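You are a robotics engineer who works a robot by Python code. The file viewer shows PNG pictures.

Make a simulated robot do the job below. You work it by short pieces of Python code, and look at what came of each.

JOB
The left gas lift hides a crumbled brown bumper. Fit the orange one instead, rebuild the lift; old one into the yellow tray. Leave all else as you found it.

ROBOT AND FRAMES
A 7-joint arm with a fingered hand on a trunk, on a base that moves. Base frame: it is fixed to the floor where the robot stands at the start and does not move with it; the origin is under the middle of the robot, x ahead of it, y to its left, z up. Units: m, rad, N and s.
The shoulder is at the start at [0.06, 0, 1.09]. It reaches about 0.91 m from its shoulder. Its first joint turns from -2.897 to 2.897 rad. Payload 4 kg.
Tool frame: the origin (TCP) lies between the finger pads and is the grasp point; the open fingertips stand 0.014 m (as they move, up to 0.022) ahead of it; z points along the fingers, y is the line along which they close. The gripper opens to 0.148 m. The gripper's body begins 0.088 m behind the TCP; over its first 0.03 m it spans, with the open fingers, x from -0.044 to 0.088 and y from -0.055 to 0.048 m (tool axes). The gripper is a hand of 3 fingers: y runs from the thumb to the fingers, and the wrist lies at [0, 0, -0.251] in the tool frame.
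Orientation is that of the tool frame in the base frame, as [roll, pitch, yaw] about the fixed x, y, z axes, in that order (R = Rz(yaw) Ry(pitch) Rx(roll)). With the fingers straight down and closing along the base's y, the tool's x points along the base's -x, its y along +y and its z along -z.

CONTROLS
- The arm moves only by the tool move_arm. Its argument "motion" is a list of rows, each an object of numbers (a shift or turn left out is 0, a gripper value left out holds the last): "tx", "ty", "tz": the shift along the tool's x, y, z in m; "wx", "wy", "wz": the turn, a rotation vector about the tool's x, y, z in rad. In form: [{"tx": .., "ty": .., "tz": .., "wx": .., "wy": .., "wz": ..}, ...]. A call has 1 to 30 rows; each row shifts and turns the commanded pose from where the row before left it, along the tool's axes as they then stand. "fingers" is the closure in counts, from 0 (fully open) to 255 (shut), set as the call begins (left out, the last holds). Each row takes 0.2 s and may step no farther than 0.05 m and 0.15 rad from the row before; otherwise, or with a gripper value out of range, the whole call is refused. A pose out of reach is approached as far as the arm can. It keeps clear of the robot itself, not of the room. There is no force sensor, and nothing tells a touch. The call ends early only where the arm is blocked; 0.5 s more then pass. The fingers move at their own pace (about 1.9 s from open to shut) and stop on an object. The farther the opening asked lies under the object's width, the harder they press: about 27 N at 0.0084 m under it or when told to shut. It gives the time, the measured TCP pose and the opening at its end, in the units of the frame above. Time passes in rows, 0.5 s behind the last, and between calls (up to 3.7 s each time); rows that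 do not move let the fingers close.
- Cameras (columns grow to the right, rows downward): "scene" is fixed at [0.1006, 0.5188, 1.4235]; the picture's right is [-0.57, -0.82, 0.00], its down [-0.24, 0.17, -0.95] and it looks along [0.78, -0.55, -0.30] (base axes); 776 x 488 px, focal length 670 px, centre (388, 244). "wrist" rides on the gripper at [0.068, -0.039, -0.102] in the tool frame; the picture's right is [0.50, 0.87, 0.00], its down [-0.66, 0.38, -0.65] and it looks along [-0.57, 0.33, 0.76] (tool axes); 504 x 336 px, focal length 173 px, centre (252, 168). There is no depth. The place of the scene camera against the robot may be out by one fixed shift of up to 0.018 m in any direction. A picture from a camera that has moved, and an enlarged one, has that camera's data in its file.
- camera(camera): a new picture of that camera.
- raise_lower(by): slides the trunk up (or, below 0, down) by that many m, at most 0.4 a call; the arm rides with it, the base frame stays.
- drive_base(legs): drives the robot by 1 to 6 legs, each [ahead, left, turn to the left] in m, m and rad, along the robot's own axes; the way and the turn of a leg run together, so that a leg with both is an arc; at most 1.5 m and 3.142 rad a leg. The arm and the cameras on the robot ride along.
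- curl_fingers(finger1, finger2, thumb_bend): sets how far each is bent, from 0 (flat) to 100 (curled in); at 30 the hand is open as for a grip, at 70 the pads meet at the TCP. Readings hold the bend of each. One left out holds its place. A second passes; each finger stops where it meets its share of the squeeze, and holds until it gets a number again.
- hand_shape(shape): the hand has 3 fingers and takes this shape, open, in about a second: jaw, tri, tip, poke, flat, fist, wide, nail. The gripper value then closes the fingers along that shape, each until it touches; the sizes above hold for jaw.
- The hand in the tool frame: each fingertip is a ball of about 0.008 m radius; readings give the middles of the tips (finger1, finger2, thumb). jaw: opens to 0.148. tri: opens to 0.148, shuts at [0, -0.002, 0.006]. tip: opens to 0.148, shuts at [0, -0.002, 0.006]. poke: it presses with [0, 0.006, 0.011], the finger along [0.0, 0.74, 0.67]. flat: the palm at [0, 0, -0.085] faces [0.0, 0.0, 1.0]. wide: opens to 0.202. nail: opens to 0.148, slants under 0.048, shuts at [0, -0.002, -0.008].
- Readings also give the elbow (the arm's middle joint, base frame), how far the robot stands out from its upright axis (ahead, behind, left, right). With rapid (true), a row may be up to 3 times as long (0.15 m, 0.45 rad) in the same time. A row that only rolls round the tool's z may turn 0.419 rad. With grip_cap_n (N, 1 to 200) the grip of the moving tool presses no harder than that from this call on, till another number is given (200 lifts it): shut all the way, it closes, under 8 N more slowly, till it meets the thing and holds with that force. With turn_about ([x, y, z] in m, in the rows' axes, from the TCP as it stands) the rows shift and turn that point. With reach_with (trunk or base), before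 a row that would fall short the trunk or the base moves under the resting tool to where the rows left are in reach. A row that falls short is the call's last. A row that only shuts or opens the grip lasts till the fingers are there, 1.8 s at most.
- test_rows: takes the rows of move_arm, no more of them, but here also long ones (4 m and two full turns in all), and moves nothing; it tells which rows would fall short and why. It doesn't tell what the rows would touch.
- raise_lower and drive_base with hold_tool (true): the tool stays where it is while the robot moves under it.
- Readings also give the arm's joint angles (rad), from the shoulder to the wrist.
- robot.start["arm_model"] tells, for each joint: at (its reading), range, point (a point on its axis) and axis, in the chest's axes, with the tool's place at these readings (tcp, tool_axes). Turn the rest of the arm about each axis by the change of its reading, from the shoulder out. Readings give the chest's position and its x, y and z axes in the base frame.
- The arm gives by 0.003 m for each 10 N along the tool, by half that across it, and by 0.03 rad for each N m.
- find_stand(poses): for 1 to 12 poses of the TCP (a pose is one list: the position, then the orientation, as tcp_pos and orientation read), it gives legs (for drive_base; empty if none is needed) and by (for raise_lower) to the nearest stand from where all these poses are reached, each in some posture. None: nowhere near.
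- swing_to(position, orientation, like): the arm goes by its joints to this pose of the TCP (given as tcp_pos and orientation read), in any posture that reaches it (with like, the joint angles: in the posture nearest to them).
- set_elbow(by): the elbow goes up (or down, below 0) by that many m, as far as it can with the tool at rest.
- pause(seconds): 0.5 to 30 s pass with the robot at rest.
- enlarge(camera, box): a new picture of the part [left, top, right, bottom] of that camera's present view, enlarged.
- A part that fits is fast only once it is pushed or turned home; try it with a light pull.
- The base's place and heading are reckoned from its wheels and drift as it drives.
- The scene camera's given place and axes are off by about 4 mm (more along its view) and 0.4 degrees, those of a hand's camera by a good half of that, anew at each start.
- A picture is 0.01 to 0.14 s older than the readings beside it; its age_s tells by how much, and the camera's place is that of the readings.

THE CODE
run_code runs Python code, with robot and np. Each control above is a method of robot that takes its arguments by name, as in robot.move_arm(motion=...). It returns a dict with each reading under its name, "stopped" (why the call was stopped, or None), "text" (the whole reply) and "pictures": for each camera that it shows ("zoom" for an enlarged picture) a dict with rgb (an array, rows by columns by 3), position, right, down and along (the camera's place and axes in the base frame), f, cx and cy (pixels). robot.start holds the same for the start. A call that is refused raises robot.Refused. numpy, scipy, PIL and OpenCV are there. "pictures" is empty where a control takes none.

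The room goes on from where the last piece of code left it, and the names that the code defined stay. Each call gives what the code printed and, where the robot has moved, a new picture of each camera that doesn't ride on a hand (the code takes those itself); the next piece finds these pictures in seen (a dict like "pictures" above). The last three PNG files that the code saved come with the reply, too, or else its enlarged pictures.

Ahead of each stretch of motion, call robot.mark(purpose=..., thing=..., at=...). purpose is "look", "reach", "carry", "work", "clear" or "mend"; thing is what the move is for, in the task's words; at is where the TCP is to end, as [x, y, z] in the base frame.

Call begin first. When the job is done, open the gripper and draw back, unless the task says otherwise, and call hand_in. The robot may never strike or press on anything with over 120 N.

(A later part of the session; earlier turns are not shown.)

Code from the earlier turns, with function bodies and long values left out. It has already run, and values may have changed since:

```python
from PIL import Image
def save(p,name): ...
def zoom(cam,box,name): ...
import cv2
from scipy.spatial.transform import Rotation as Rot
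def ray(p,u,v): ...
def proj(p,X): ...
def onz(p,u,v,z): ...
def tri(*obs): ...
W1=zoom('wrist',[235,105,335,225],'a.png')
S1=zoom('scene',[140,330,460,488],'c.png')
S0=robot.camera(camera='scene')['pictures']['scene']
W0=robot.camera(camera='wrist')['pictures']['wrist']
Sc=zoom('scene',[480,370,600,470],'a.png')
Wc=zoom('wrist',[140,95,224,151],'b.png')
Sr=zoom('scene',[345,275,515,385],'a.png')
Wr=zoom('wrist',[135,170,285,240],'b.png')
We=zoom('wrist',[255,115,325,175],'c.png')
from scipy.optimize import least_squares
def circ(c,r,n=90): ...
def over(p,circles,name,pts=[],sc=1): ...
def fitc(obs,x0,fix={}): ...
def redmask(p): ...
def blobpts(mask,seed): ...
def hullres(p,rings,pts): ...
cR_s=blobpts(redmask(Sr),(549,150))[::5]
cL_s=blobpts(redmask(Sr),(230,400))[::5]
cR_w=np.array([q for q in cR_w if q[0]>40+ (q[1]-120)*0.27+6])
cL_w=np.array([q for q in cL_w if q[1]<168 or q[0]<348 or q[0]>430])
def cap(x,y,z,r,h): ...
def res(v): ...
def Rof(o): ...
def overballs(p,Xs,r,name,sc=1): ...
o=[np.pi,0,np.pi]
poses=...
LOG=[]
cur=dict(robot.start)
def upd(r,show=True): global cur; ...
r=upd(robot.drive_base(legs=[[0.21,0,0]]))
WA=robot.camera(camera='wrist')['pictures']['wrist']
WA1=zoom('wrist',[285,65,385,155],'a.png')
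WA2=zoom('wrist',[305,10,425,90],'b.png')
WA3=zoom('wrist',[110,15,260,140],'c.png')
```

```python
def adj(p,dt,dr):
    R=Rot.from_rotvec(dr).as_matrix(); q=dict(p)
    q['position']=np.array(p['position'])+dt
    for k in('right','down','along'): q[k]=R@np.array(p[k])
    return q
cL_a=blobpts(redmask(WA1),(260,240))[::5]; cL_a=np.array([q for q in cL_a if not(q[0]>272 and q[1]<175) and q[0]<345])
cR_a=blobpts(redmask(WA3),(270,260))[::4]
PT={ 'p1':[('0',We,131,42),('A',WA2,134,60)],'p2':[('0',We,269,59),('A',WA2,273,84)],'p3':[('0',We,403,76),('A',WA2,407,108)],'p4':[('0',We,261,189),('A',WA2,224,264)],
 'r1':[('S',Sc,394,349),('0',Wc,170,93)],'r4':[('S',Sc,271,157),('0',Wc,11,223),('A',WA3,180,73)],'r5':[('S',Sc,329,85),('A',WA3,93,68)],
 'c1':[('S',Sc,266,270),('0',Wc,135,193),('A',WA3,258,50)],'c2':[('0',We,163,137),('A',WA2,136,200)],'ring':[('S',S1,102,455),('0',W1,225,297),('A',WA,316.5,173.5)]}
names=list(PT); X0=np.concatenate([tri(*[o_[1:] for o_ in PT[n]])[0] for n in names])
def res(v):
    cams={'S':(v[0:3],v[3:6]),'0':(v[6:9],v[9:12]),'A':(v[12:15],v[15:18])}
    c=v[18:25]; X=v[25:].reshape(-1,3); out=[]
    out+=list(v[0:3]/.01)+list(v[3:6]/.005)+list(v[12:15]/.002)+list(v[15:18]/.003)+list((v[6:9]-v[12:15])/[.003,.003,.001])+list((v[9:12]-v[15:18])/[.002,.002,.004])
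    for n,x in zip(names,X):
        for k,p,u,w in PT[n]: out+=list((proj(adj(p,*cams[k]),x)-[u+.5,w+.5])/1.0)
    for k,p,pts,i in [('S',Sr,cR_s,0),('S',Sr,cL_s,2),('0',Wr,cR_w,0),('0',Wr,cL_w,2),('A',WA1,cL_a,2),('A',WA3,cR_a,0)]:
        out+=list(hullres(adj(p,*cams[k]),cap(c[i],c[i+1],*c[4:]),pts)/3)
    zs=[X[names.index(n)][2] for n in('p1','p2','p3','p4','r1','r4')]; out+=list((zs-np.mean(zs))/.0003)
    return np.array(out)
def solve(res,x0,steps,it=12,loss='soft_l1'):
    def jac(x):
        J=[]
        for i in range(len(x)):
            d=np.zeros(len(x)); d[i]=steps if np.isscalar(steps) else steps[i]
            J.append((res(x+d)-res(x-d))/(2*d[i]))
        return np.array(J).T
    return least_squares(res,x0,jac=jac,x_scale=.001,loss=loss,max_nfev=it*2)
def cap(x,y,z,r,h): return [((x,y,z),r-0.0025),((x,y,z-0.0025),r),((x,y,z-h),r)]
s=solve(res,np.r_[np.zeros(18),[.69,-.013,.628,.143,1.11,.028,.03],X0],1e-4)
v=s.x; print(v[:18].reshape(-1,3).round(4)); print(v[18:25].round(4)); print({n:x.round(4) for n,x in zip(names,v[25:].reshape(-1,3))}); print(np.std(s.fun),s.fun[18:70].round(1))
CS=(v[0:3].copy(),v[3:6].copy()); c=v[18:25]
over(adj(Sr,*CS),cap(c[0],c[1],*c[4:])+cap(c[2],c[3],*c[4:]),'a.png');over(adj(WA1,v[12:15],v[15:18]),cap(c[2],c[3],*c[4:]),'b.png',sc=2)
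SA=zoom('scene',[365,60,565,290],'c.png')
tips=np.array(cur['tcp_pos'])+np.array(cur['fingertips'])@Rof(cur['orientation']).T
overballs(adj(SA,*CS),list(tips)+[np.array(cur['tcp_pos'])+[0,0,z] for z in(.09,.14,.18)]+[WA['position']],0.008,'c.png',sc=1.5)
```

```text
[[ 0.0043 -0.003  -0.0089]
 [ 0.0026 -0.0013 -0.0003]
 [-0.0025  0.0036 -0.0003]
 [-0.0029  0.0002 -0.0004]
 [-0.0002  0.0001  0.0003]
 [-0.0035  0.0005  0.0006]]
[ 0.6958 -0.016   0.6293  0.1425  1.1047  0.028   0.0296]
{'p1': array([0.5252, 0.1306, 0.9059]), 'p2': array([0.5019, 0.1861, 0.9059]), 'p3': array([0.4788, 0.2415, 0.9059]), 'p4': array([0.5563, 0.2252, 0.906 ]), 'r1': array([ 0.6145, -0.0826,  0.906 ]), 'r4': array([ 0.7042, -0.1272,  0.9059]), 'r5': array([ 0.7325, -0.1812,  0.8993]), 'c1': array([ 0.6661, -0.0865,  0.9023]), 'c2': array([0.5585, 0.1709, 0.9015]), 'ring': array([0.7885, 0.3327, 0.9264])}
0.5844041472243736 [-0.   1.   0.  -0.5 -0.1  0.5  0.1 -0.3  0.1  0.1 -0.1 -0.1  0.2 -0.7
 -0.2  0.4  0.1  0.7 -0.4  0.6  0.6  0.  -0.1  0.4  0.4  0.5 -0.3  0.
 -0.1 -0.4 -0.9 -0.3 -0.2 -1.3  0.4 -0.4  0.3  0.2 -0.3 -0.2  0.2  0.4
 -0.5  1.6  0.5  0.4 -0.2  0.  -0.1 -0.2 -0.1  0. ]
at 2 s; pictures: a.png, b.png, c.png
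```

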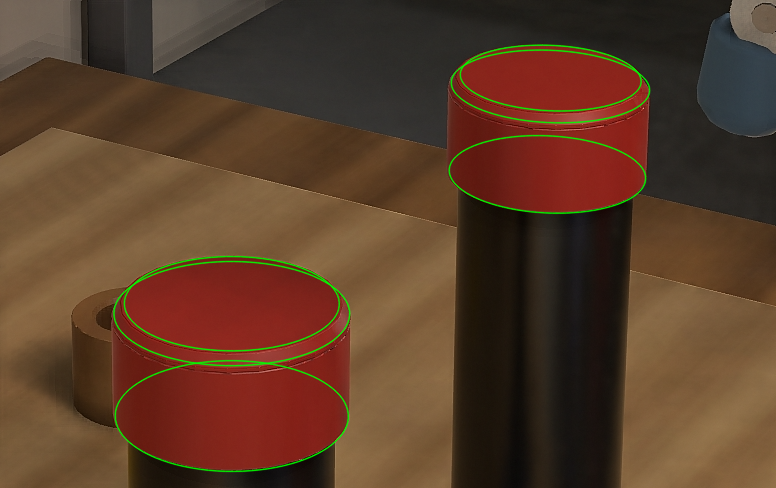

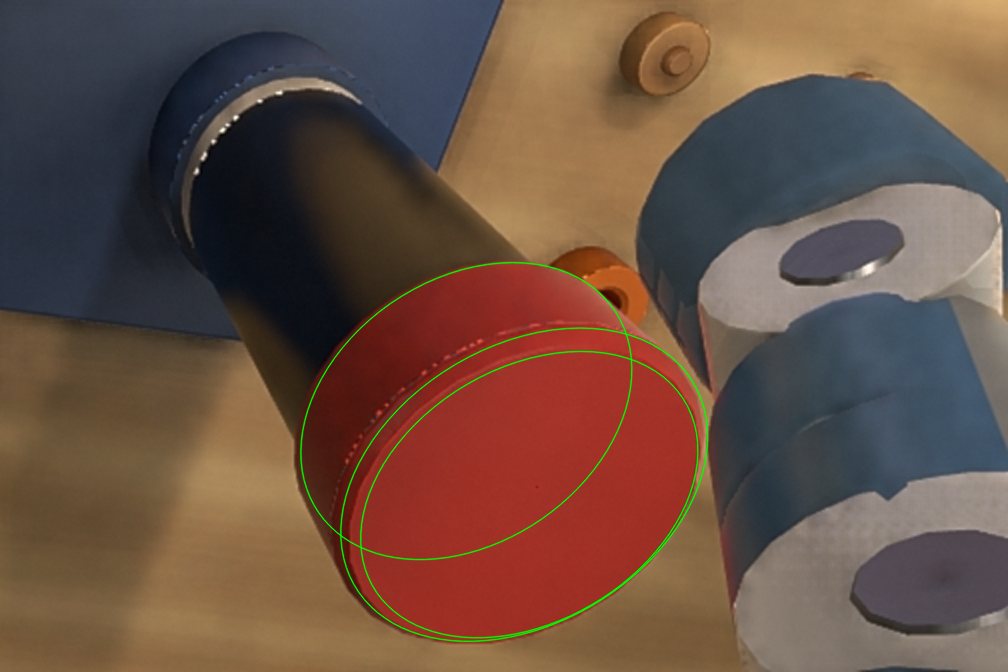

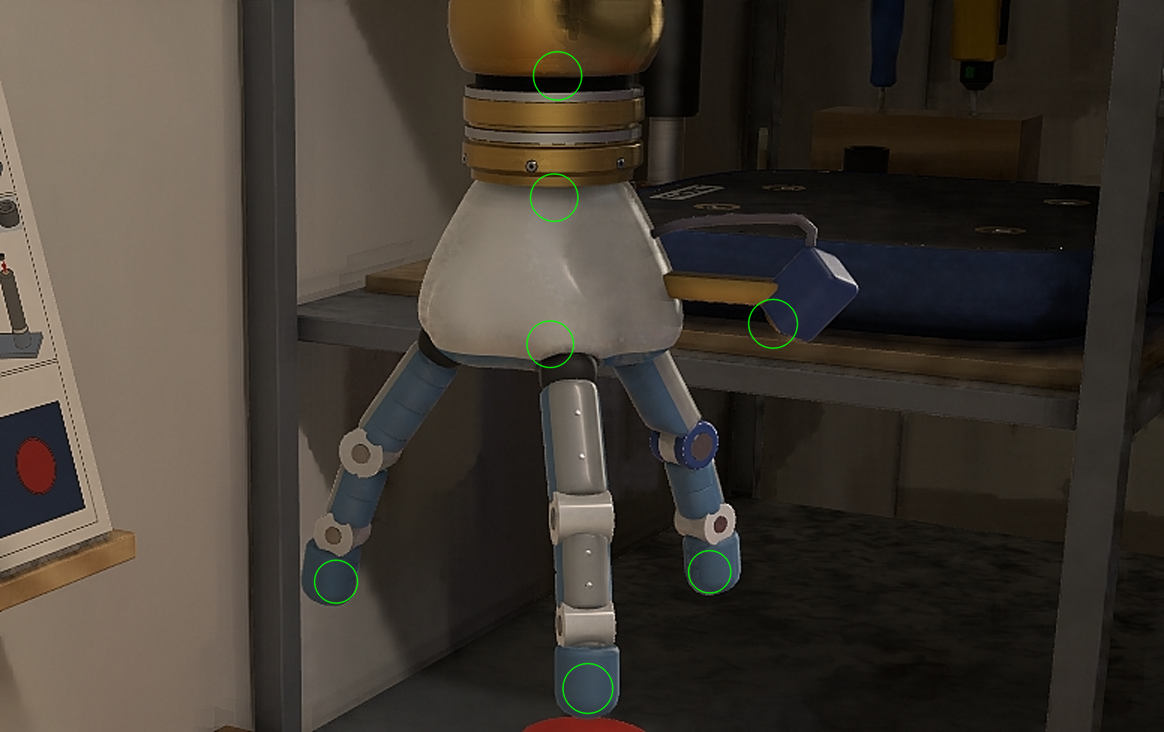

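```python
from scipy.interpolate import PchipInterpolator
from scipy.spatial.transform import Slerp
def Ryaw(deg,lean=None):
    R=Rof([np.pi,0,np.pi+np.radians(deg)])
    return R if lean is None else Rot.from_rotvec(lean).as_matrix()@R
CMD={'p':np.array([0.6585,0.0410,1.1845]),'R':Ryaw(0.17)}
def cnt(w): return float(np.clip(255*(1-w/0.148),0,255))
def rows_for(poses):
    p,R=CMD['p'],CMD['R']; rows=[]
    for p2,R2 in poses:
        t=R.T@(p2-p); w=Rot.from_matrix(R.T@R2).as_rotvec()
        rows.append(dict(tx=float(t[0]),ty=float(t[1]),tz=float(t[2]),wx=float(w[0]),wy=float(w[1]),wz=float(w[2]))); p,R=p2,R2
    return rows
def plan(wps,R1=None,v=0.04,v0=0.012,v1=0.006,blend=0.03,acc=0.014,rot=(0,1)):
    # polyline with rounded corners, eased step lengths (m per row); turn spread over the part rot of the way
    P=[CMD['p']]+[np.array(w,float) for w in wps]; pts=[P[0]]
    for i in range(1,len(P)-1):
        a,b,c=P[i-1],P[i],P[i+1]; la,lc=np.linalg.norm(a-b),np.linalg.norm(c-b)
        bl=blend[i-1] if np.ndim(blend) else blend
        A=b+(a-b)/la*min(bl,la*(1 if i==1 else .5)); C=b+(c-b)/lc*min(bl,lc*(1 if i==len(P)-2 else .5))
        for t in np.linspace(0,1,12): pts.append((1-t)**2*A+2*t*(1-t)*b+t*t*C)
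    pts.append(P[-1]); pts=np.array(pts); s=np.r_[0,np.cumsum(np.linalg.norm(np.diff(pts,axis=0),axis=1))]; L=s[-1]
    R0=CMD['R']; R1=R0 if R1 is None else R1; rv=Rot.from_matrix(R0.T@R1).as_rotvec(); ang=np.linalg.norm(rv)
    if L<1e-6:
        n=max(1,int(np.ceil(ang/0.13))); return [(P[-1],R0@Rot.from_rotvec(rv*(k+1)/n).as_matrix()) for k in range(n)]
    g=np.linspace(0,L,400); sp=np.minimum(v,np.minimum(np.sqrt(v0**2+2*acc*g),np.sqrt(v1**2+2*acc*0.6*(L-g))))
    if ang>1e-6:
        m=(g>=rot[0]*L)&(g<=rot[1]*L); sp[m]=np.minimum(sp[m],0.135*L*(rot[1]-rot[0])/ang)
    T=np.r_[0,np.cumsum(np.diff(g)/(0.5*(sp[1:]+sp[:-1])))]; n=max(1,int(np.ceil(T[-1]-1e-6))); out=[]
    for k in range(1,n+1):
        sk=np.interp(T[-1]*k/n,T,g); p=np.array([np.interp(sk,s,pts[:,j]) for j in range(3)])
        f=np.clip((sk/L-rot[0])/(rot[1]-rot[0]),0,1); out.append((p,R0@Rot.from_rotvec(rv*f).as_matrix()))
    return out
def run(poses,w=None,cap=None,test=False,show=True):
    r=None
    for i in range(0,len(poses),30):
        ch=poses[i:i+30]; rows=rows_for(ch)
        if test: return robot.test_rows(motion=rows)['text']
        kw={}
        if w is not None and i==0: kw['fingers']=cnt(w)
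        if cap is not None: kw['grip_cap_n']=cap
        r=robot.move_arm(motion=rows,**kw); CMD['p'],CMD['R']=ch[-1][0].copy(),ch[-1][1].copy()
        upd(r,show and i+30>=len(poses)); LOG[-1]['cmd']=CMD['p'].copy()
        if r['stopped']: print('STOPPED',r['text']); break
    if show: print(' meas-cmd mm',((np.array(r['tcp_pos'])-CMD['p'])*1000).round(1),'rot mrad',(Rot.from_matrix(Rof(r['orientation'])@CMD['R'].T).as_rotvec()*1000).round(1))
    return r
def go(*wps,R=None,w=None,cap=None,test=False,show=True,**k): return run(plan(list(wps),R,**k),w,cap,test,show)
def grip(w,cap=None,n=1): return run([(CMD['p'],CMD['R'])]*n,w,cap)
def sc(box,name=None):
    p=adj(robot.enlarge(camera='scene',box=[int(round(b)) for b in box])['pictures']['zoom'],*CS)
    if name: save(p,name)
    return p
S0a=adj(S0,*CS)
def scat(X,half=65,name=None):
    u,v_=proj(S0a,X); hv=half*488/776; v_=min(v_,488-hv); return sc([u-half,v_-hv,u+half,v_+hv],name)
def up(p,name,k=2): Image.fromarray(cv2.resize(p['rgb'],None,fx=k,fy=k,interpolation=cv2.INTER_CUBIC)).save(name)
def wr(box=None,name=None,k=2):
    p=robot.camera(camera='wrist')['pictures']['wrist'] if box is None else robot.enlarge(camera='wrist',box=[int(round(b)) for b in box])['pictures']['zoom']
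    if name: up(p,name,k)
    return p
AX=np.array([0.6293,0.1425]); ZT=0.891
def at(z,xy=None): xy=AX if xy is None else xy; return np.array([xy[0],xy[1],z])
print(go(at(1.175),at(1.103),R=Ryaw(45),rot=(0,.7),test=True))
robot.mark(purpose='reach',thing='red cap of the left gas lift',at=list(at(1.103)))
upd(robot.hand_shape(shape='nail'))
go(at(1.175),at(1.103),R=Ryaw(45),rot=(0,.7),w=0.085,blend=0.04)
Sa=scat(at(1.12),110,'a.png'); Wa=wr(None,'b.png')
```

```text
every row is in reach
fingertips at the last pose, as now bent (base frame): [[0.551, 0.121, 1.097], [0.652, 0.221, 1.097], [0.688, 0.084, 1.097]]
stop None t 3.0 tcp [0.6586 0.0409 1.1851] ori [ 3.141  0.    -3.138] w 0.1481 
 tips [[0.0707, 0.0413, 0.0062], [-0.0705, 0.0409, 0.0059], [0.0008, -0.0817, 0.0061]] bend [30.0, 30.0, 30.0] q [0.445, 0.113, 0.607, 1.546, -0.065, 1.501, -1.407] base [0.2071, 0.0008, 0.004] chest z 1.0896
stop None t 5.2 tcp [0.6305 0.1444 1.1024] ori [ 3.141 -0.006 -2.356] w 0.0843 
 tips [[0.0431, 0.0254, 0.0056], [-0.0431, 0.0259, 0.0062], [0.0001, -0.0508, 0.0064]] bend [47.0, 47.0, 47.0] q [0.302, 0.143, 0.747, 1.782, -0.103, 1.258, -1.881] base [0.2071, 0.0008, 0.004] chest z 1.0896
 meas-cmd mm [ 1.2  1.9 -0.6] rot mrad [-3.8  4.7  0.2]
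at 5 s; pictures: scene, a.png, b.png
```

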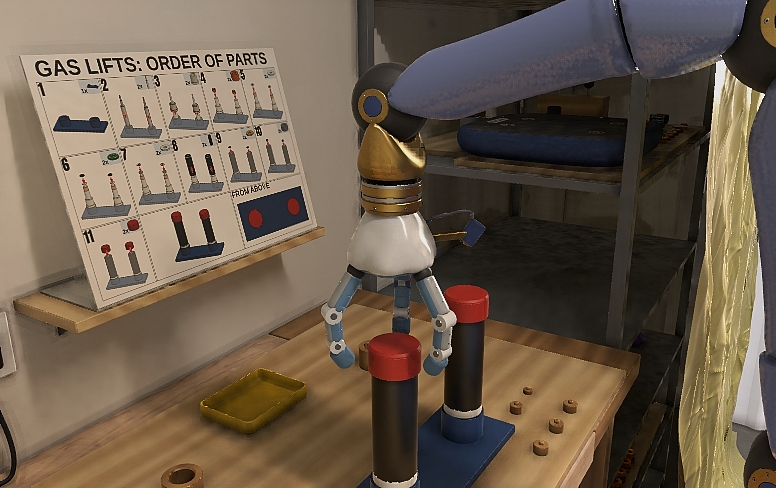

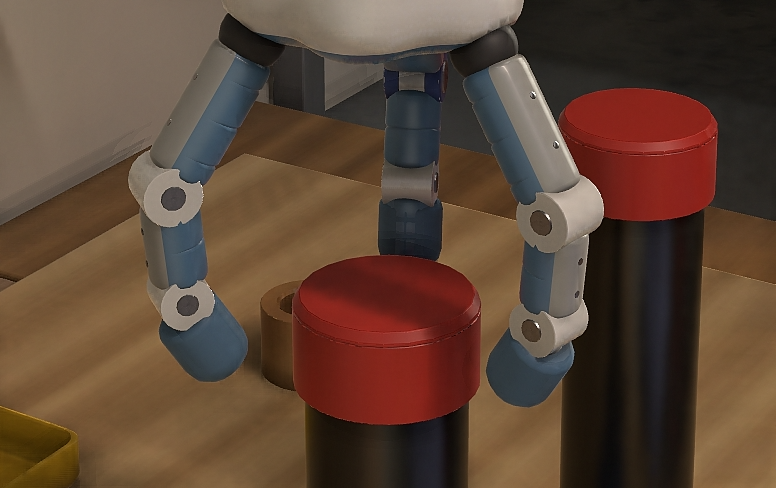

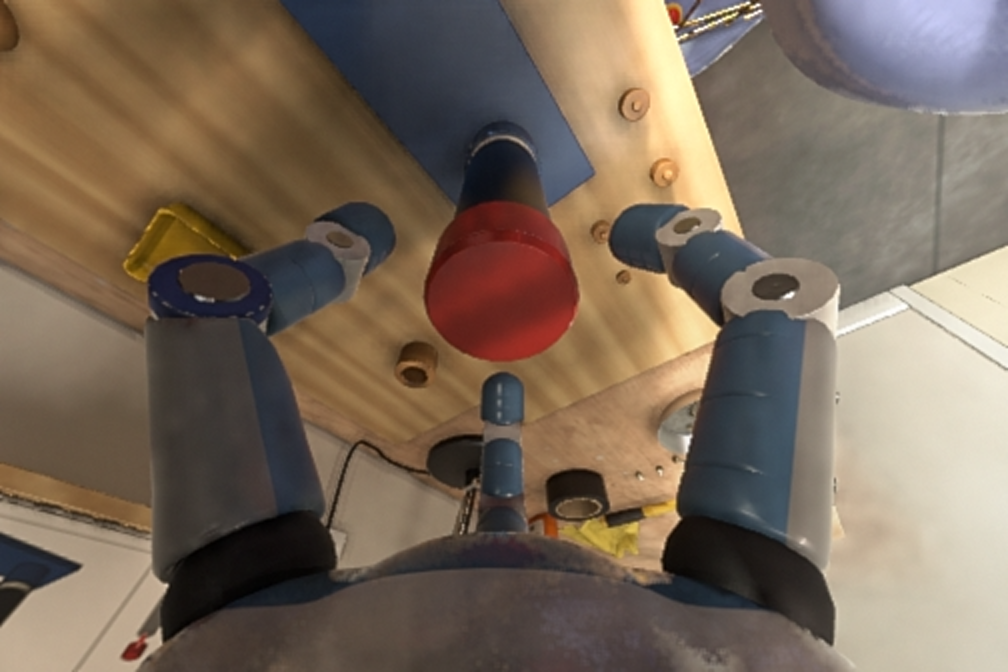

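```python
Wb=wr([190,85,310,190],'a.png')
pts=blobpts(redmask(Wb),(252,200))[::5]
def cap(x,y,z,r,h): return [((x,y,z),r-0.0025),((x,y,z-0.0035),r),((x,y,z-h),r)]
s=solve(lambda v:hullres(Wb,cap(*v,0.028,0.0296),pts),np.array([.629,.1425,1.105]),1e-4); print(s.x.round(4),np.std(s.fun), (s.x-cur['tcp_pos']).round(4))
over(Wb,cap(*s.x,.028,.0296),'a.png',sc=2)
print(Wb['position'], Rof(cur['orientation']).T@(Wb['position']-cur['tcp_pos']))
print(Rof(cur['orientation']).T@np.array([Wb['right'],Wb['down'],Wb['along']]).T)
Wc_=wr([285,30,365,155],'b.png',3)
print(Wc_['f'],Wc_['cx'],Wc_['cy'])
```

```text
[0.6304 0.1393 1.1044] 6.228681201053642 [-0.0001 -0.0051  0.002 ]
[0.6108 0.0675 1.2051] [ 0.06892935 -0.04037259 -0.10231221]
[[ 0.50110088 -0.65305393 -0.56788524]
 [ 0.86538312  0.37941138  0.32725763]
 [ 0.00181948 -0.65540536  0.75520038]]
464.5 55.8 370.9
at 5 s; pictures: a.png, b.png
```

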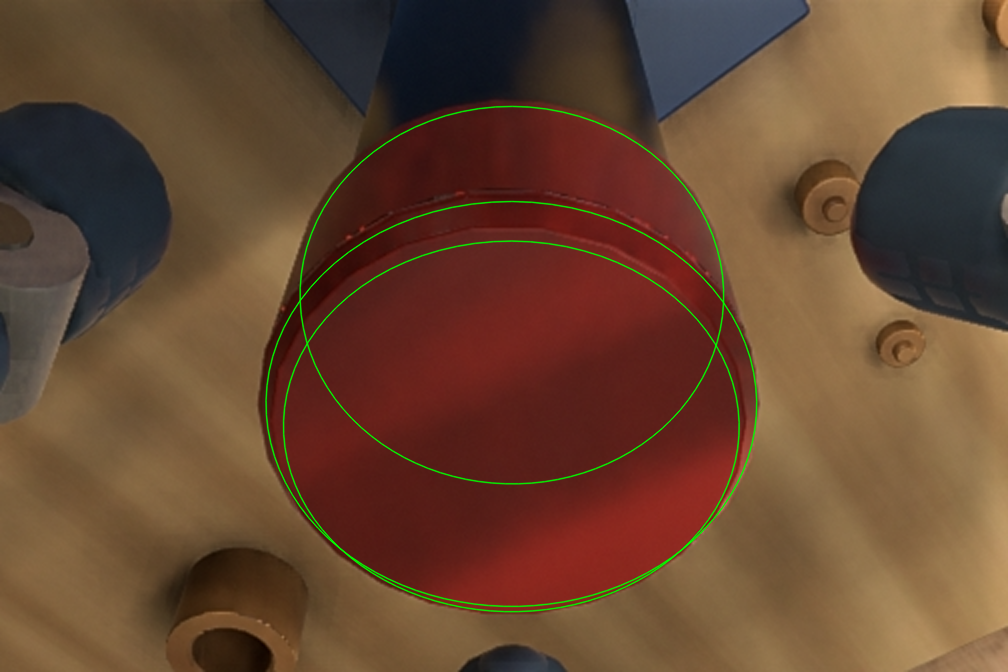

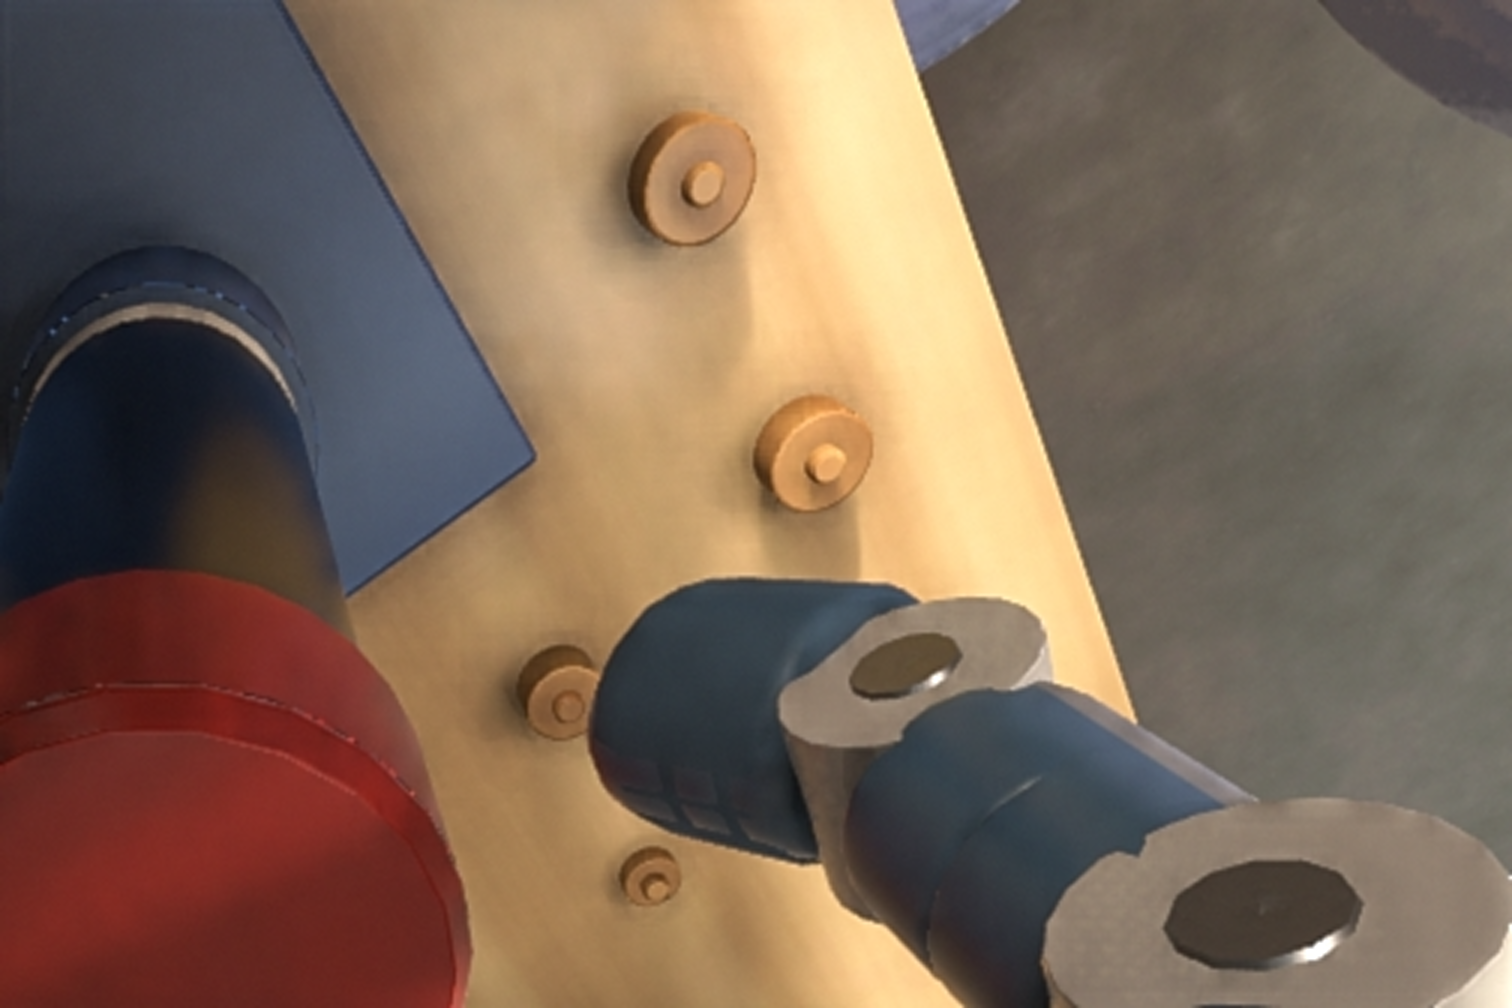

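```python
from scipy.ndimage import map_coordinates, gaussian_filter
def snap(p,P,N,k=6,sig=1.0):
    im=p.setdefault('_g',np.stack([gaussian_filter(p['rgb'][...,c].astype(float),sig) for c in range(3)],-1))
    t=np.arange(-k,k+.01,.25); out=[];st=[]
    for q,n in zip(P,N):
        tg=np.array([-n[1],n[0]]); prof=0
        for a in(-1.5,0,1.5):
            xy=q+a*tg+t[:,None]*n-0.5
            prof=prof+np.stack([map_coordinates(im[...,c],[xy[:,1],xy[:,0]],order=1,mode='nearest') for c in range(3)],-1)
        g=np.linalg.norm(np.gradient(prof,axis=0),axis=1); g=np.convolve(g,[1,2,3,2,1],'same')*np.exp(-.5*(t/k)**2); i=g[2:-2].argmax()+2
        out.append(q+t[i]*n); st.append(g[i])
    return np.array(out),np.array(st)
def arc(p,c,r,a0,a1,n=24,Rr=None):
    # angles in degrees, 0 = side that faces the camera
    c=np.array(c,float); Rr=np.eye(3) if Rr is None else Rr
    d=Rr.T@(np.array(p['position'])-c); b=np.arctan2(d[1],d[0]); t=b+np.radians(np.linspace(a0,a1,n))
    X=c+r*np.c_[np.cos(t),np.sin(t),0*t]@Rr.T; X2=c+r*np.c_[np.cos(t+.01),np.sin(t+.01),0*t]@Rr.T
    P=proj(p,X); T=proj(p,X2)-P; T/=np.linalg.norm(T,axis=1)[:,None]
    return P,np.c_[T[:,1],-T[:,0]]
def side(p,c0,c1,r,sgn,n=12):
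    c0,c1=np.array(c0,float),np.array(c1,float); a=(c1-c0)/np.linalg.norm(c1-c0); d=np.array(p['position'])-c0; d=d-a*(d@a); D=np.linalg.norm(d); d/=D
    e=np.cross(a,d)*sgn; o_=r*(d*r/D+e*np.sqrt(1-(r/D)**2)); P=proj(p,np.linspace(c0,c1,n)+o_); T=P[-1]-P[0]; T/=np.linalg.norm(T)
    return P,np.tile([T[1],-T[0]],(n,1))
def efit(model,x0,ks=(8,4,3),prior=None,names=None,scale=2,show=True):
    # model(x) -> list of (picture,(P,N))
    x=np.array(x0,float)
    for k in ks:
        Q=[snap(p,P,N,k)[0] for p,(P,N) in model(x)]
        def res(y):
            r=np.concatenate([((P-q)*N).sum(1) for (p,(P,N)),q in zip(model(y),Q)])
            return r if prior is None else np.r_[r,(y-np.array(x0))/np.array(prior)]
        s=solve(res,x,2e-5,loss='cauchy'); x=s.x
    if show: print(' fit',x.round(5),'med res px',np.median(abs(s.fun)).round(2),'p80',np.percentile(abs(s.fun),80).round(2))
    if names:
        ims={}
        for (p,(P,N)),q in zip(model(x),Q):
            key=id(p['rgb']); sc_=scale if p['rgb'].shape[1]<600 else 1.3
            if key not in ims: ims[key]=cv2.resize(p['rgb'],None,fx=sc_,fy=sc_,interpolation=cv2.INTER_CUBIC)
            for a,b in zip(P,q):
                cv2.circle(ims[key],(int(a[0]*sc_*16-8),int(a[1]*sc_*16-8)),16,(0,255,0),-1,cv2.LINE_AA,4)
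                if np.linalg.norm(a-b)>1.5: cv2.circle(ims[key],(int(b[0]*sc_*16-8),int(b[1]*sc_*16-8)),16,(255,0,255),-1,cv2.LINE_AA,4)
        for im,nm in zip(ims.values(),names): Image.fromarray(im).save(nm)
    return x
CAMLOG=[]
def camlog():
    p=wr(); Rc=np.array([p['right'],p['down'],p['along']]).T; Rc=Rot.from_matrix(Rc).as_matrix(); R=Rof(cur['orientation'])
    CAMLOG.append((R.T@(p['position']-cur['tcp_pos']),R.T@Rc)); return p
camlog()
for p,s_ in((W0,robot.start),(WA,LOG[0])):
    Rc=Rot.from_matrix(np.array([p['right'],p['down'],p['along']]).T).as_matrix(); R=Rof(s_['orientation']); CAMLOG.append((R.T@(p['position']-s_['tcp_pos']),R.T@Rc))
for t,R in CAMLOG: print(t.round(4),Rot.from_matrix(R).as_rotvec().round(4))
def mcap(x):
    c=x[:3]; r,h=x[3],x[4]
    return [(Wb,arc(Wb,c-[0,0,h],r,-60,60)),(Wb,arc(Wb,c-[0,0,.0035],r,-70,70)),(Wb,arc(Wb,c-[0,0,.0035],r,85,115,8)),(Wb,arc(Wb,c-[0,0,.0035],r,-85,-115,8)),(Wb,arc(Wb,c,r-.0022,150,210,12))]
x=efit(mcap,[.6304,.1393,1.1044,.028,.0296],ks=(10,5,3),prior=[1,1,1,1e-6,.002],names=['a.png'])
```

```text
[ 0.0689 -0.0404 -0.1023] [-0.6464 -0.3747  0.9988]
[ 0.0673 -0.039  -0.1041] [-0.6448 -0.3755  1.0014]
[ 0.0666 -0.0381 -0.1028] [-0.6463 -0.373   1.0024]
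 fit [0.63035 0.13789 1.10597 0.028   0.02885] med res px 0.24 p80 0.5
at 5 s; pictures: a.png
```

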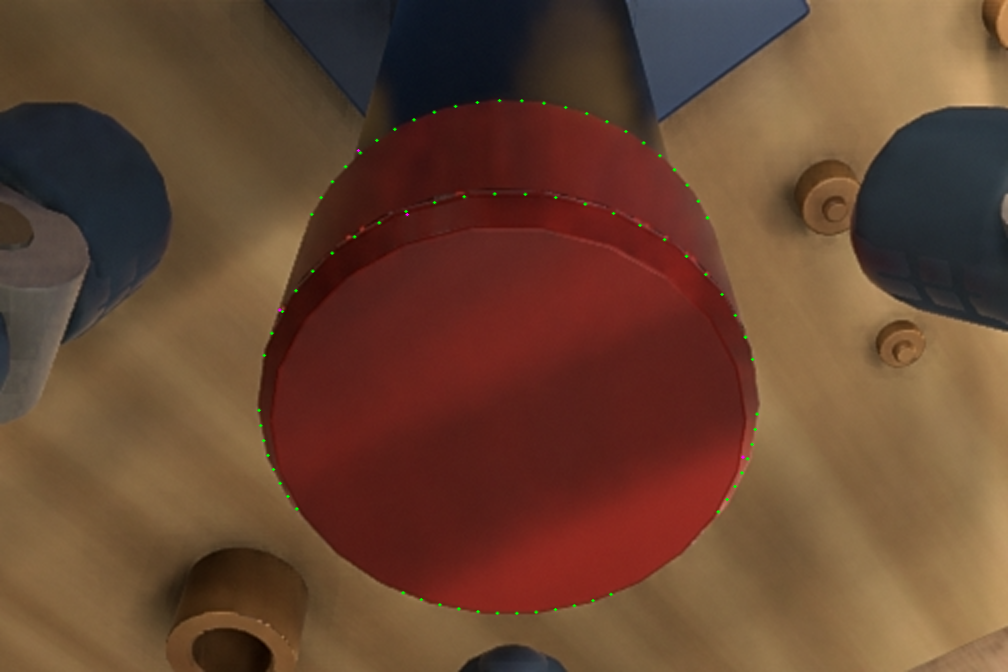

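```python
def tipc(r=None):
    r=cur if r is None else r
    T=np.array(r['fingertips']); A=2*(T[1:,:2]-T[0,:2]); b=(T[1:,:2]**2).sum(1)-(T[0,:2]**2).sum(); c=np.linalg.solve(A,b)
    return np.r_[c,T[:,2].mean()],np.linalg.norm(T[0,:2]-c)
def tcpcam(p):
    t=np.mean([a for a,b in CAMLOG],0); Rm=Rot.from_matrix(np.array([b for a,b in CAMLOG])).mean().as_matrix()
    Rc=Rot.from_matrix(np.array([p['right'],p['down'],p['along']]).T).as_matrix(); R=Rc@Rm.T
    return p['position']-R@t,R
def state():
    p=camlog(); t,R=tcpcam(p); c,rad=tipc()
    print(' tcp(cam)',t.round(4),'-cmd',((t-CMD['p'])*1000).round(1),'rot',(Rot.from_matrix(R@CMD['R'].T).as_rotvec()*1000).round(1),'| tip centre tool',(c*1000).round(1),'r',round(rad*1000,1),'world',(t+R@c).round(4))
    return p
robot.mark(purpose='reach',thing='red cap of the left gas lift',at=[0.6285,0.1395,1.098])
go([0.6285,0.1395,1.098],w=0.066)
grip(0,cap=15)
state()
Sa=scat(at(1.10),90,'a.png'); Wb=wr([180,80,324,200],'b.png')
```

```text
stop None t 5.8 tcp [0.6302 0.1395 1.0979] ori [ 3.141 -0.006 -2.356] w 0.071 
 tips [[0.0392, 0.0228, 0.0049], [-0.0388, 0.0219, 0.0046], [-0.0006, -0.0437, 0.0055]] bend [50.0, 50.0, 50.0] q [0.311, 0.138, 0.742, 1.803, -0.099, 1.241, -1.895] base [0.2071, 0.0008, 0.004] chest z 1.0896
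 meas-cmd mm [ 1.7  0.  -0.1] rot mrad [-3.8  4.7  0.2]
stop None t 7.3 tcp [0.6294 0.1395 1.0985] ori [-3.14  -0.008 -2.356] w 0.0533 
 tips [[0.0285, 0.0151, -0.0062], [-0.0287, 0.0164, -0.005], [0.0, -0.034, -0.0019]] bend [60.0, 59.0, 50.0] q [0.309, 0.138, 0.742, 1.801, -0.101, 1.244, -1.892] base [0.2071, 0.0008, 0.004] chest z 1.0896
 meas-cmd mm [0.9 0.  0.5] rot mrad [-6.8  4.5  0.2]
 tcp(cam) [0.6291 0.1395 1.0989] -cmd [0.6 0.  0.9] rot [-4.3  4.3 -0.2] | tip centre tool [-0.5 -0.9 -4.4] r 33.1 world [0.6301 0.1393 1.1032]
at 7 s; pictures: scene, a.png, b.png
```

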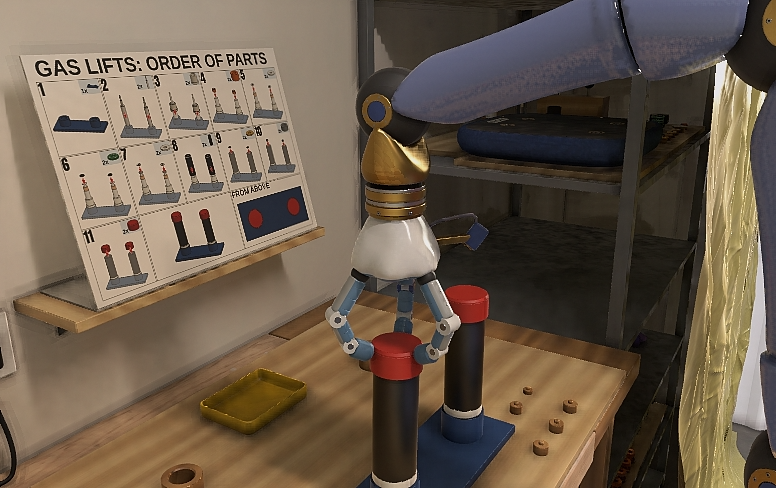

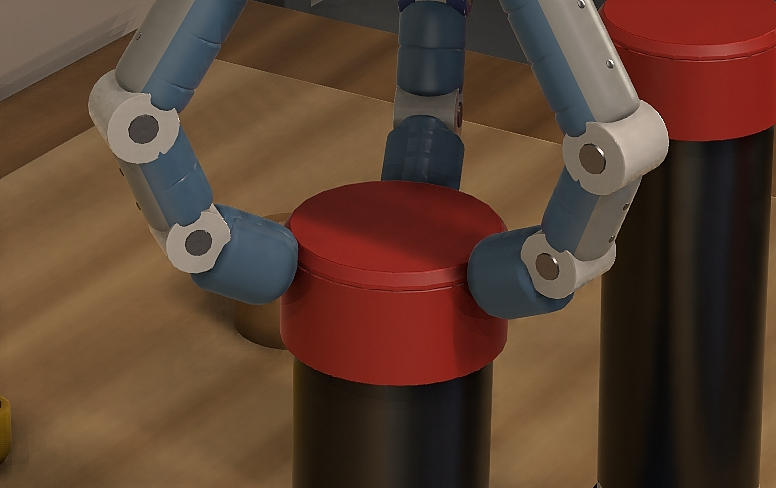

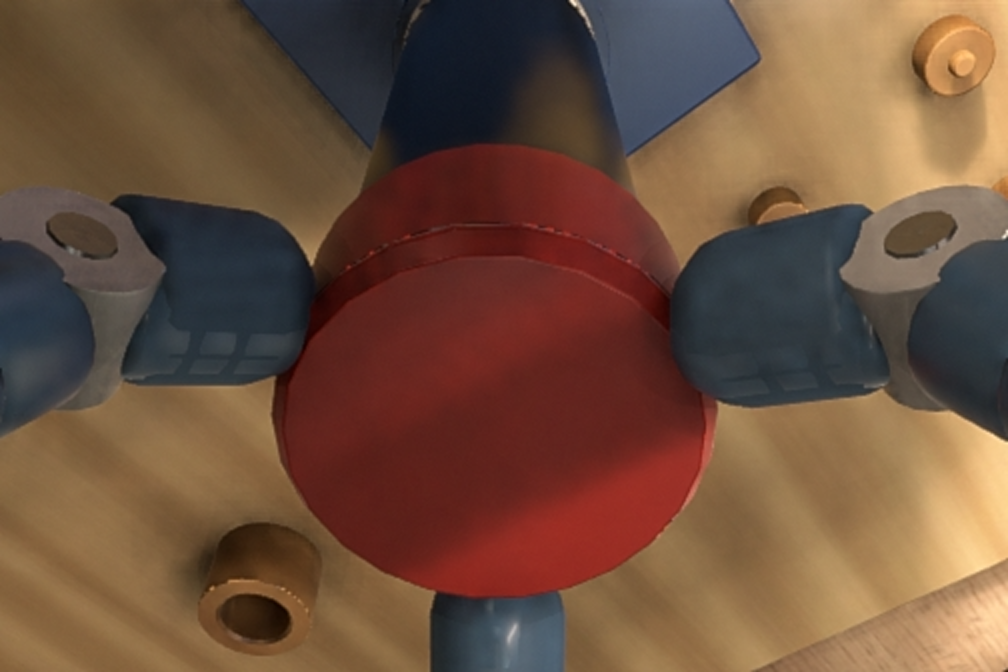

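```python
robot.mark(purpose='mend',thing='red cap of the left gas lift',at=[0.629,0.1395,1.094])
upd(robot.hand_shape(shape='jaw'))
go([0.629,0.1395,1.094],w=0.075)
grip(0,cap=20)
state()
Sa=scat(at(1.10),90,'a.png'); Wb=wr([180,80,324,200],'b.png')
```

```text
stop None t 8.2 tcp [0.6288 0.1401 1.0972] ori [ 3.141 -0.006 -2.356] w 0.1366 
 tips [[0.0657, 0.0376, 0.0072], [-0.0661, 0.0379, 0.0071], [0.0004, -0.0791, 0.0079]] bend [33.0, 33.0, 33.0] q [0.311, 0.138, 0.742, 1.803, -0.099, 1.241, -1.895] base [0.2071, 0.0008, 0.004] chest z 1.0896
stop None t 9.0 tcp [0.63   0.1386 1.0939] ori [ 3.141 -0.006 -2.356] w 0.1223 
 tips [[0.0554, 0.0312, 0.0058], [-0.0573, 0.0325, 0.0057], [-0.0004, -0.0654, 0.0076]] bend [40.0, 39.0, 36.0] q [0.309, 0.141, 0.742, 1.813, -0.103, 1.229, -1.892] base [0.2071, 0.0008, 0.004] chest z 1.0896
 meas-cmd mm [ 1.  -0.9 -0.1] rot mrad [-3.8  4.7  0.2]
stop None t 12.4 tcp [0.6296 0.1397 1.0919] ori [ 3.141 -0.006 -2.356] w 0.0507 
 tips [[0.027, 0.0149, 0.006], [-0.0297, 0.0163, 0.0054], [0.0006, -0.0317, 0.0054]] bend [58.0, 56.0, 56.0] q [0.307, 0.143, 0.742, 1.813, -0.103, 1.227, -1.89] base [0.2071, 0.0008, 0.004] chest z 1.0896
 meas-cmd mm [ 0.6  0.2 -2.1] rot mrad [-3.8  4.7  0.2]
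 tcp(cam) [0.6298 0.1394 1.0926] -cmd [ 0.8 -0.1 -1.4] rot [-3.6  4.6  2.1] | tip centre tool [-1.7  0.4  5.6] r 32.2 world [0.6307 0.1409 1.087 ]
at 12 s; pictures: scene, a.png, b.png
```

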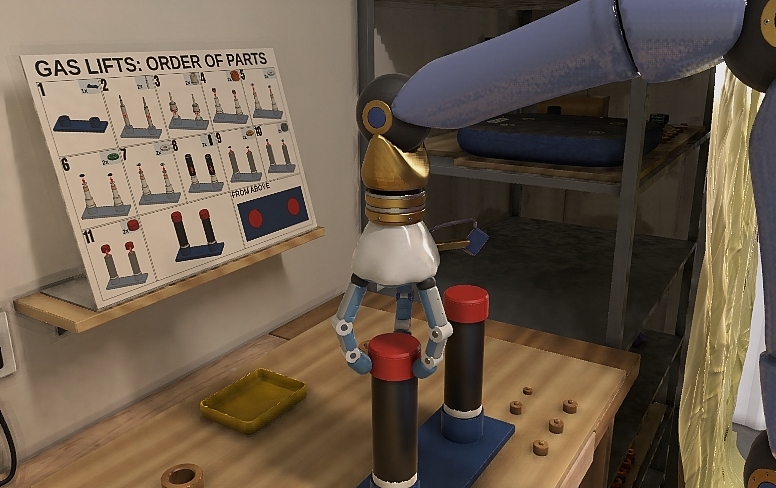

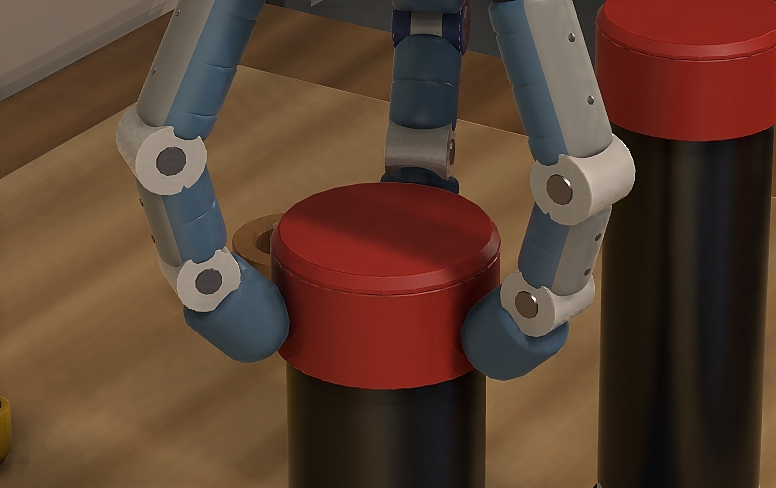

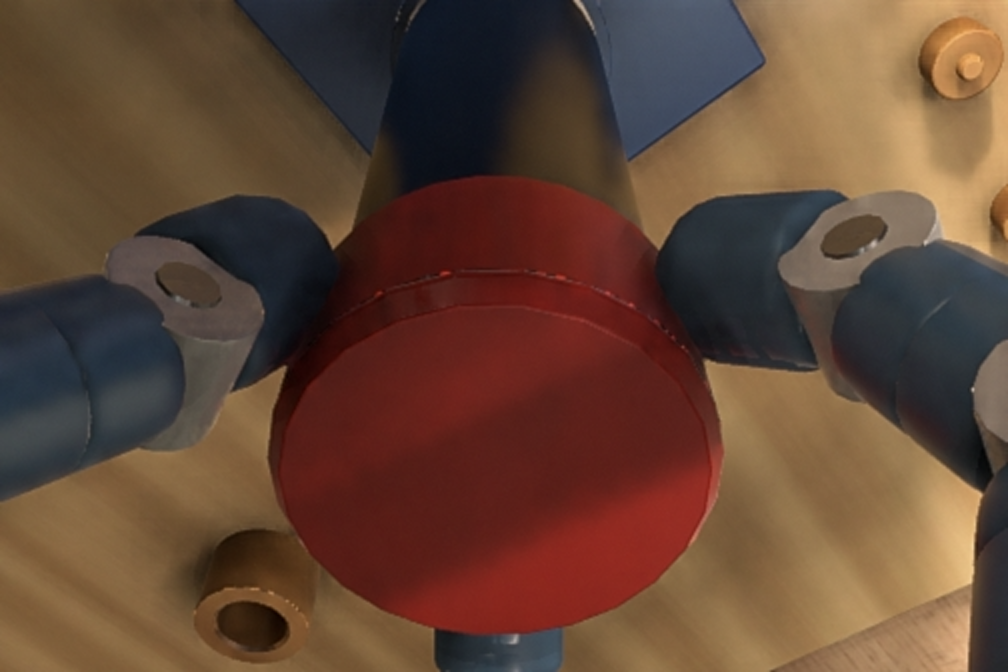

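```python
Sbase0=sc([340,320,520,488])
robot.mark(purpose='work',thing='red cap of the left gas lift',at=[0.629,0.1395,1.108])
go([0.629,0.1395,1.108],v=0.003,v0=0.003,v1=0.003)
state()
Sa=scat(at(1.10),90,'a.png'); Sb=sc([340,320,520,488]); Image.fromarray(np.hstack([Sbase0['rgb'][:,150:620],Sb['rgb'][:,150:620]])).save('b.png')
```

```text
stop None t 13.9 tcp [0.6316 0.1389 1.1092] ori [ 3.141 -0.006 -2.356] w 0.0502 
 tips [[0.027, 0.0149, 0.006], [-0.0297, 0.0163, 0.0054], [0.0006, -0.0317, 0.0054]] bend [58.0, 56.0, 56.0] q [0.309, 0.131, 0.74, 1.773, -0.093, 1.276, -1.901] base [0.2071, 0.0008, 0.004] chest z 1.0896
 meas-cmd mm [ 2.6 -0.6  1.2] rot mrad [-3.8  4.7  0.2]
 tcp(cam) [0.6301 0.1387 1.109 ] -cmd [ 1.1 -0.8  1. ] rot [-3.9  4.2  0.6] | tip centre tool [-1.7  0.4  5.6] r 32.2 world [0.6311 0.1402 1.1033]
at 14 s; pictures: scene, a.png, b.png
```

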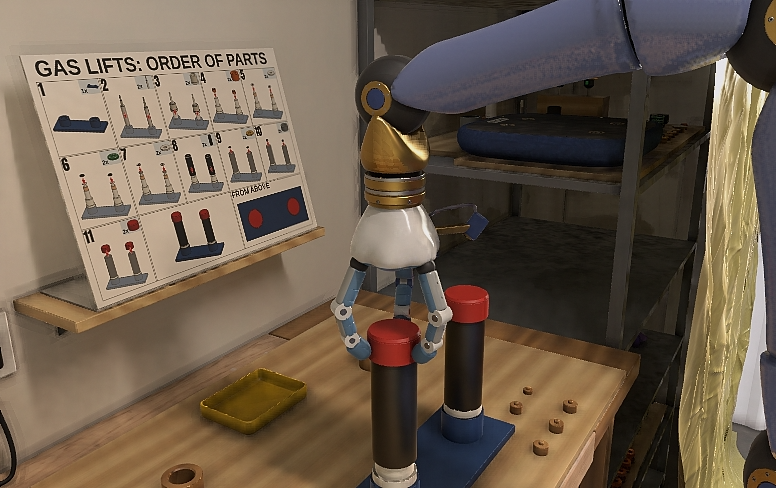

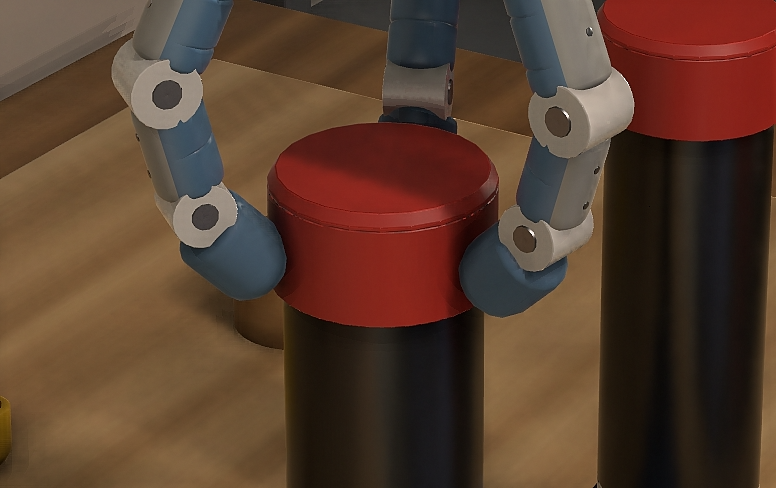

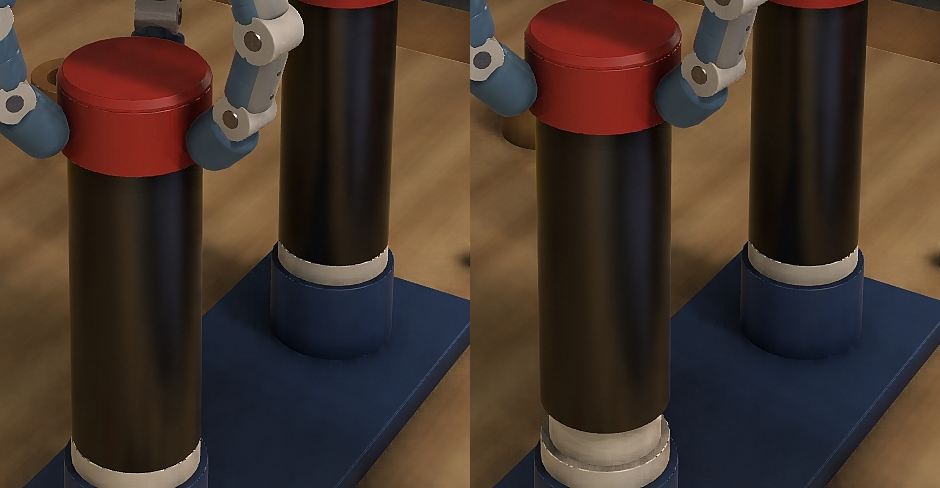

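```python
p=wr(); t,R=tcpcam(p); tips=t+np.array(cur['fingertips'])@R.T
Sa=scat(at(1.10),65); overballs(Sa,tips,0.008,'a.png',sc=1.4)
Wb=wr([190,105,314,200]); overballs(Wb,tips,0.008,'b.png',sc=2)
Sb=sc([355,430,445,488],'c.png')
def mcapS(x,p):
    c=x[:3]; r,h=x[3],x[4]
    return [(p,arc(p,c-[0,0,h],r,-40,40)),(p,arc(p,c-[0,0,.0035],r,-60,60)),(p,arc(p,c,r-.0022,130,230,22)),(p,side(p,c-[0,0,.004],c-[0,0,.010],r,1,5)),(p,side(p,c-[0,0,.004],c-[0,0,.010],r,-1,5))]
def mcapW(x,p):
    c=x[:3]; r,h=x[3],x[4]
    return [(p,arc(p,c-[0,0,h],r,-45,45)),(p,arc(p,c-[0,0,.0035],r,-60,60)),(p,arc(p,c-[0,0,.0035],r,85,115,8)),(p,arc(p,c-[0,0,.0035],r,-85,-115,8)),(p,arc(p,c,r-.0022,150,210,12))]
x=efit(lambda x:mcapW(x,Wb),[.6311,.1402,1.1214,.028,.029],ks=(14,6,3),prior=[1,1,1,1e-6,.002])
x=efit(lambda x:mcapS(x,Sa),[.6311,.1402,1.1214,.028,.029],ks=(14,6,3),prior=[1,1,1,1e-6,.002])
```

```text
fit [0.63087 0.13764 1.12302 0.028   0.02876] med res px 0.31 p80 0.69
 fit [0.62042 0.14983 1.12616 0.028   0.02827] med res px 0.36 p80 1.06
at 14 s; pictures: a.png, b.png, c.png
```

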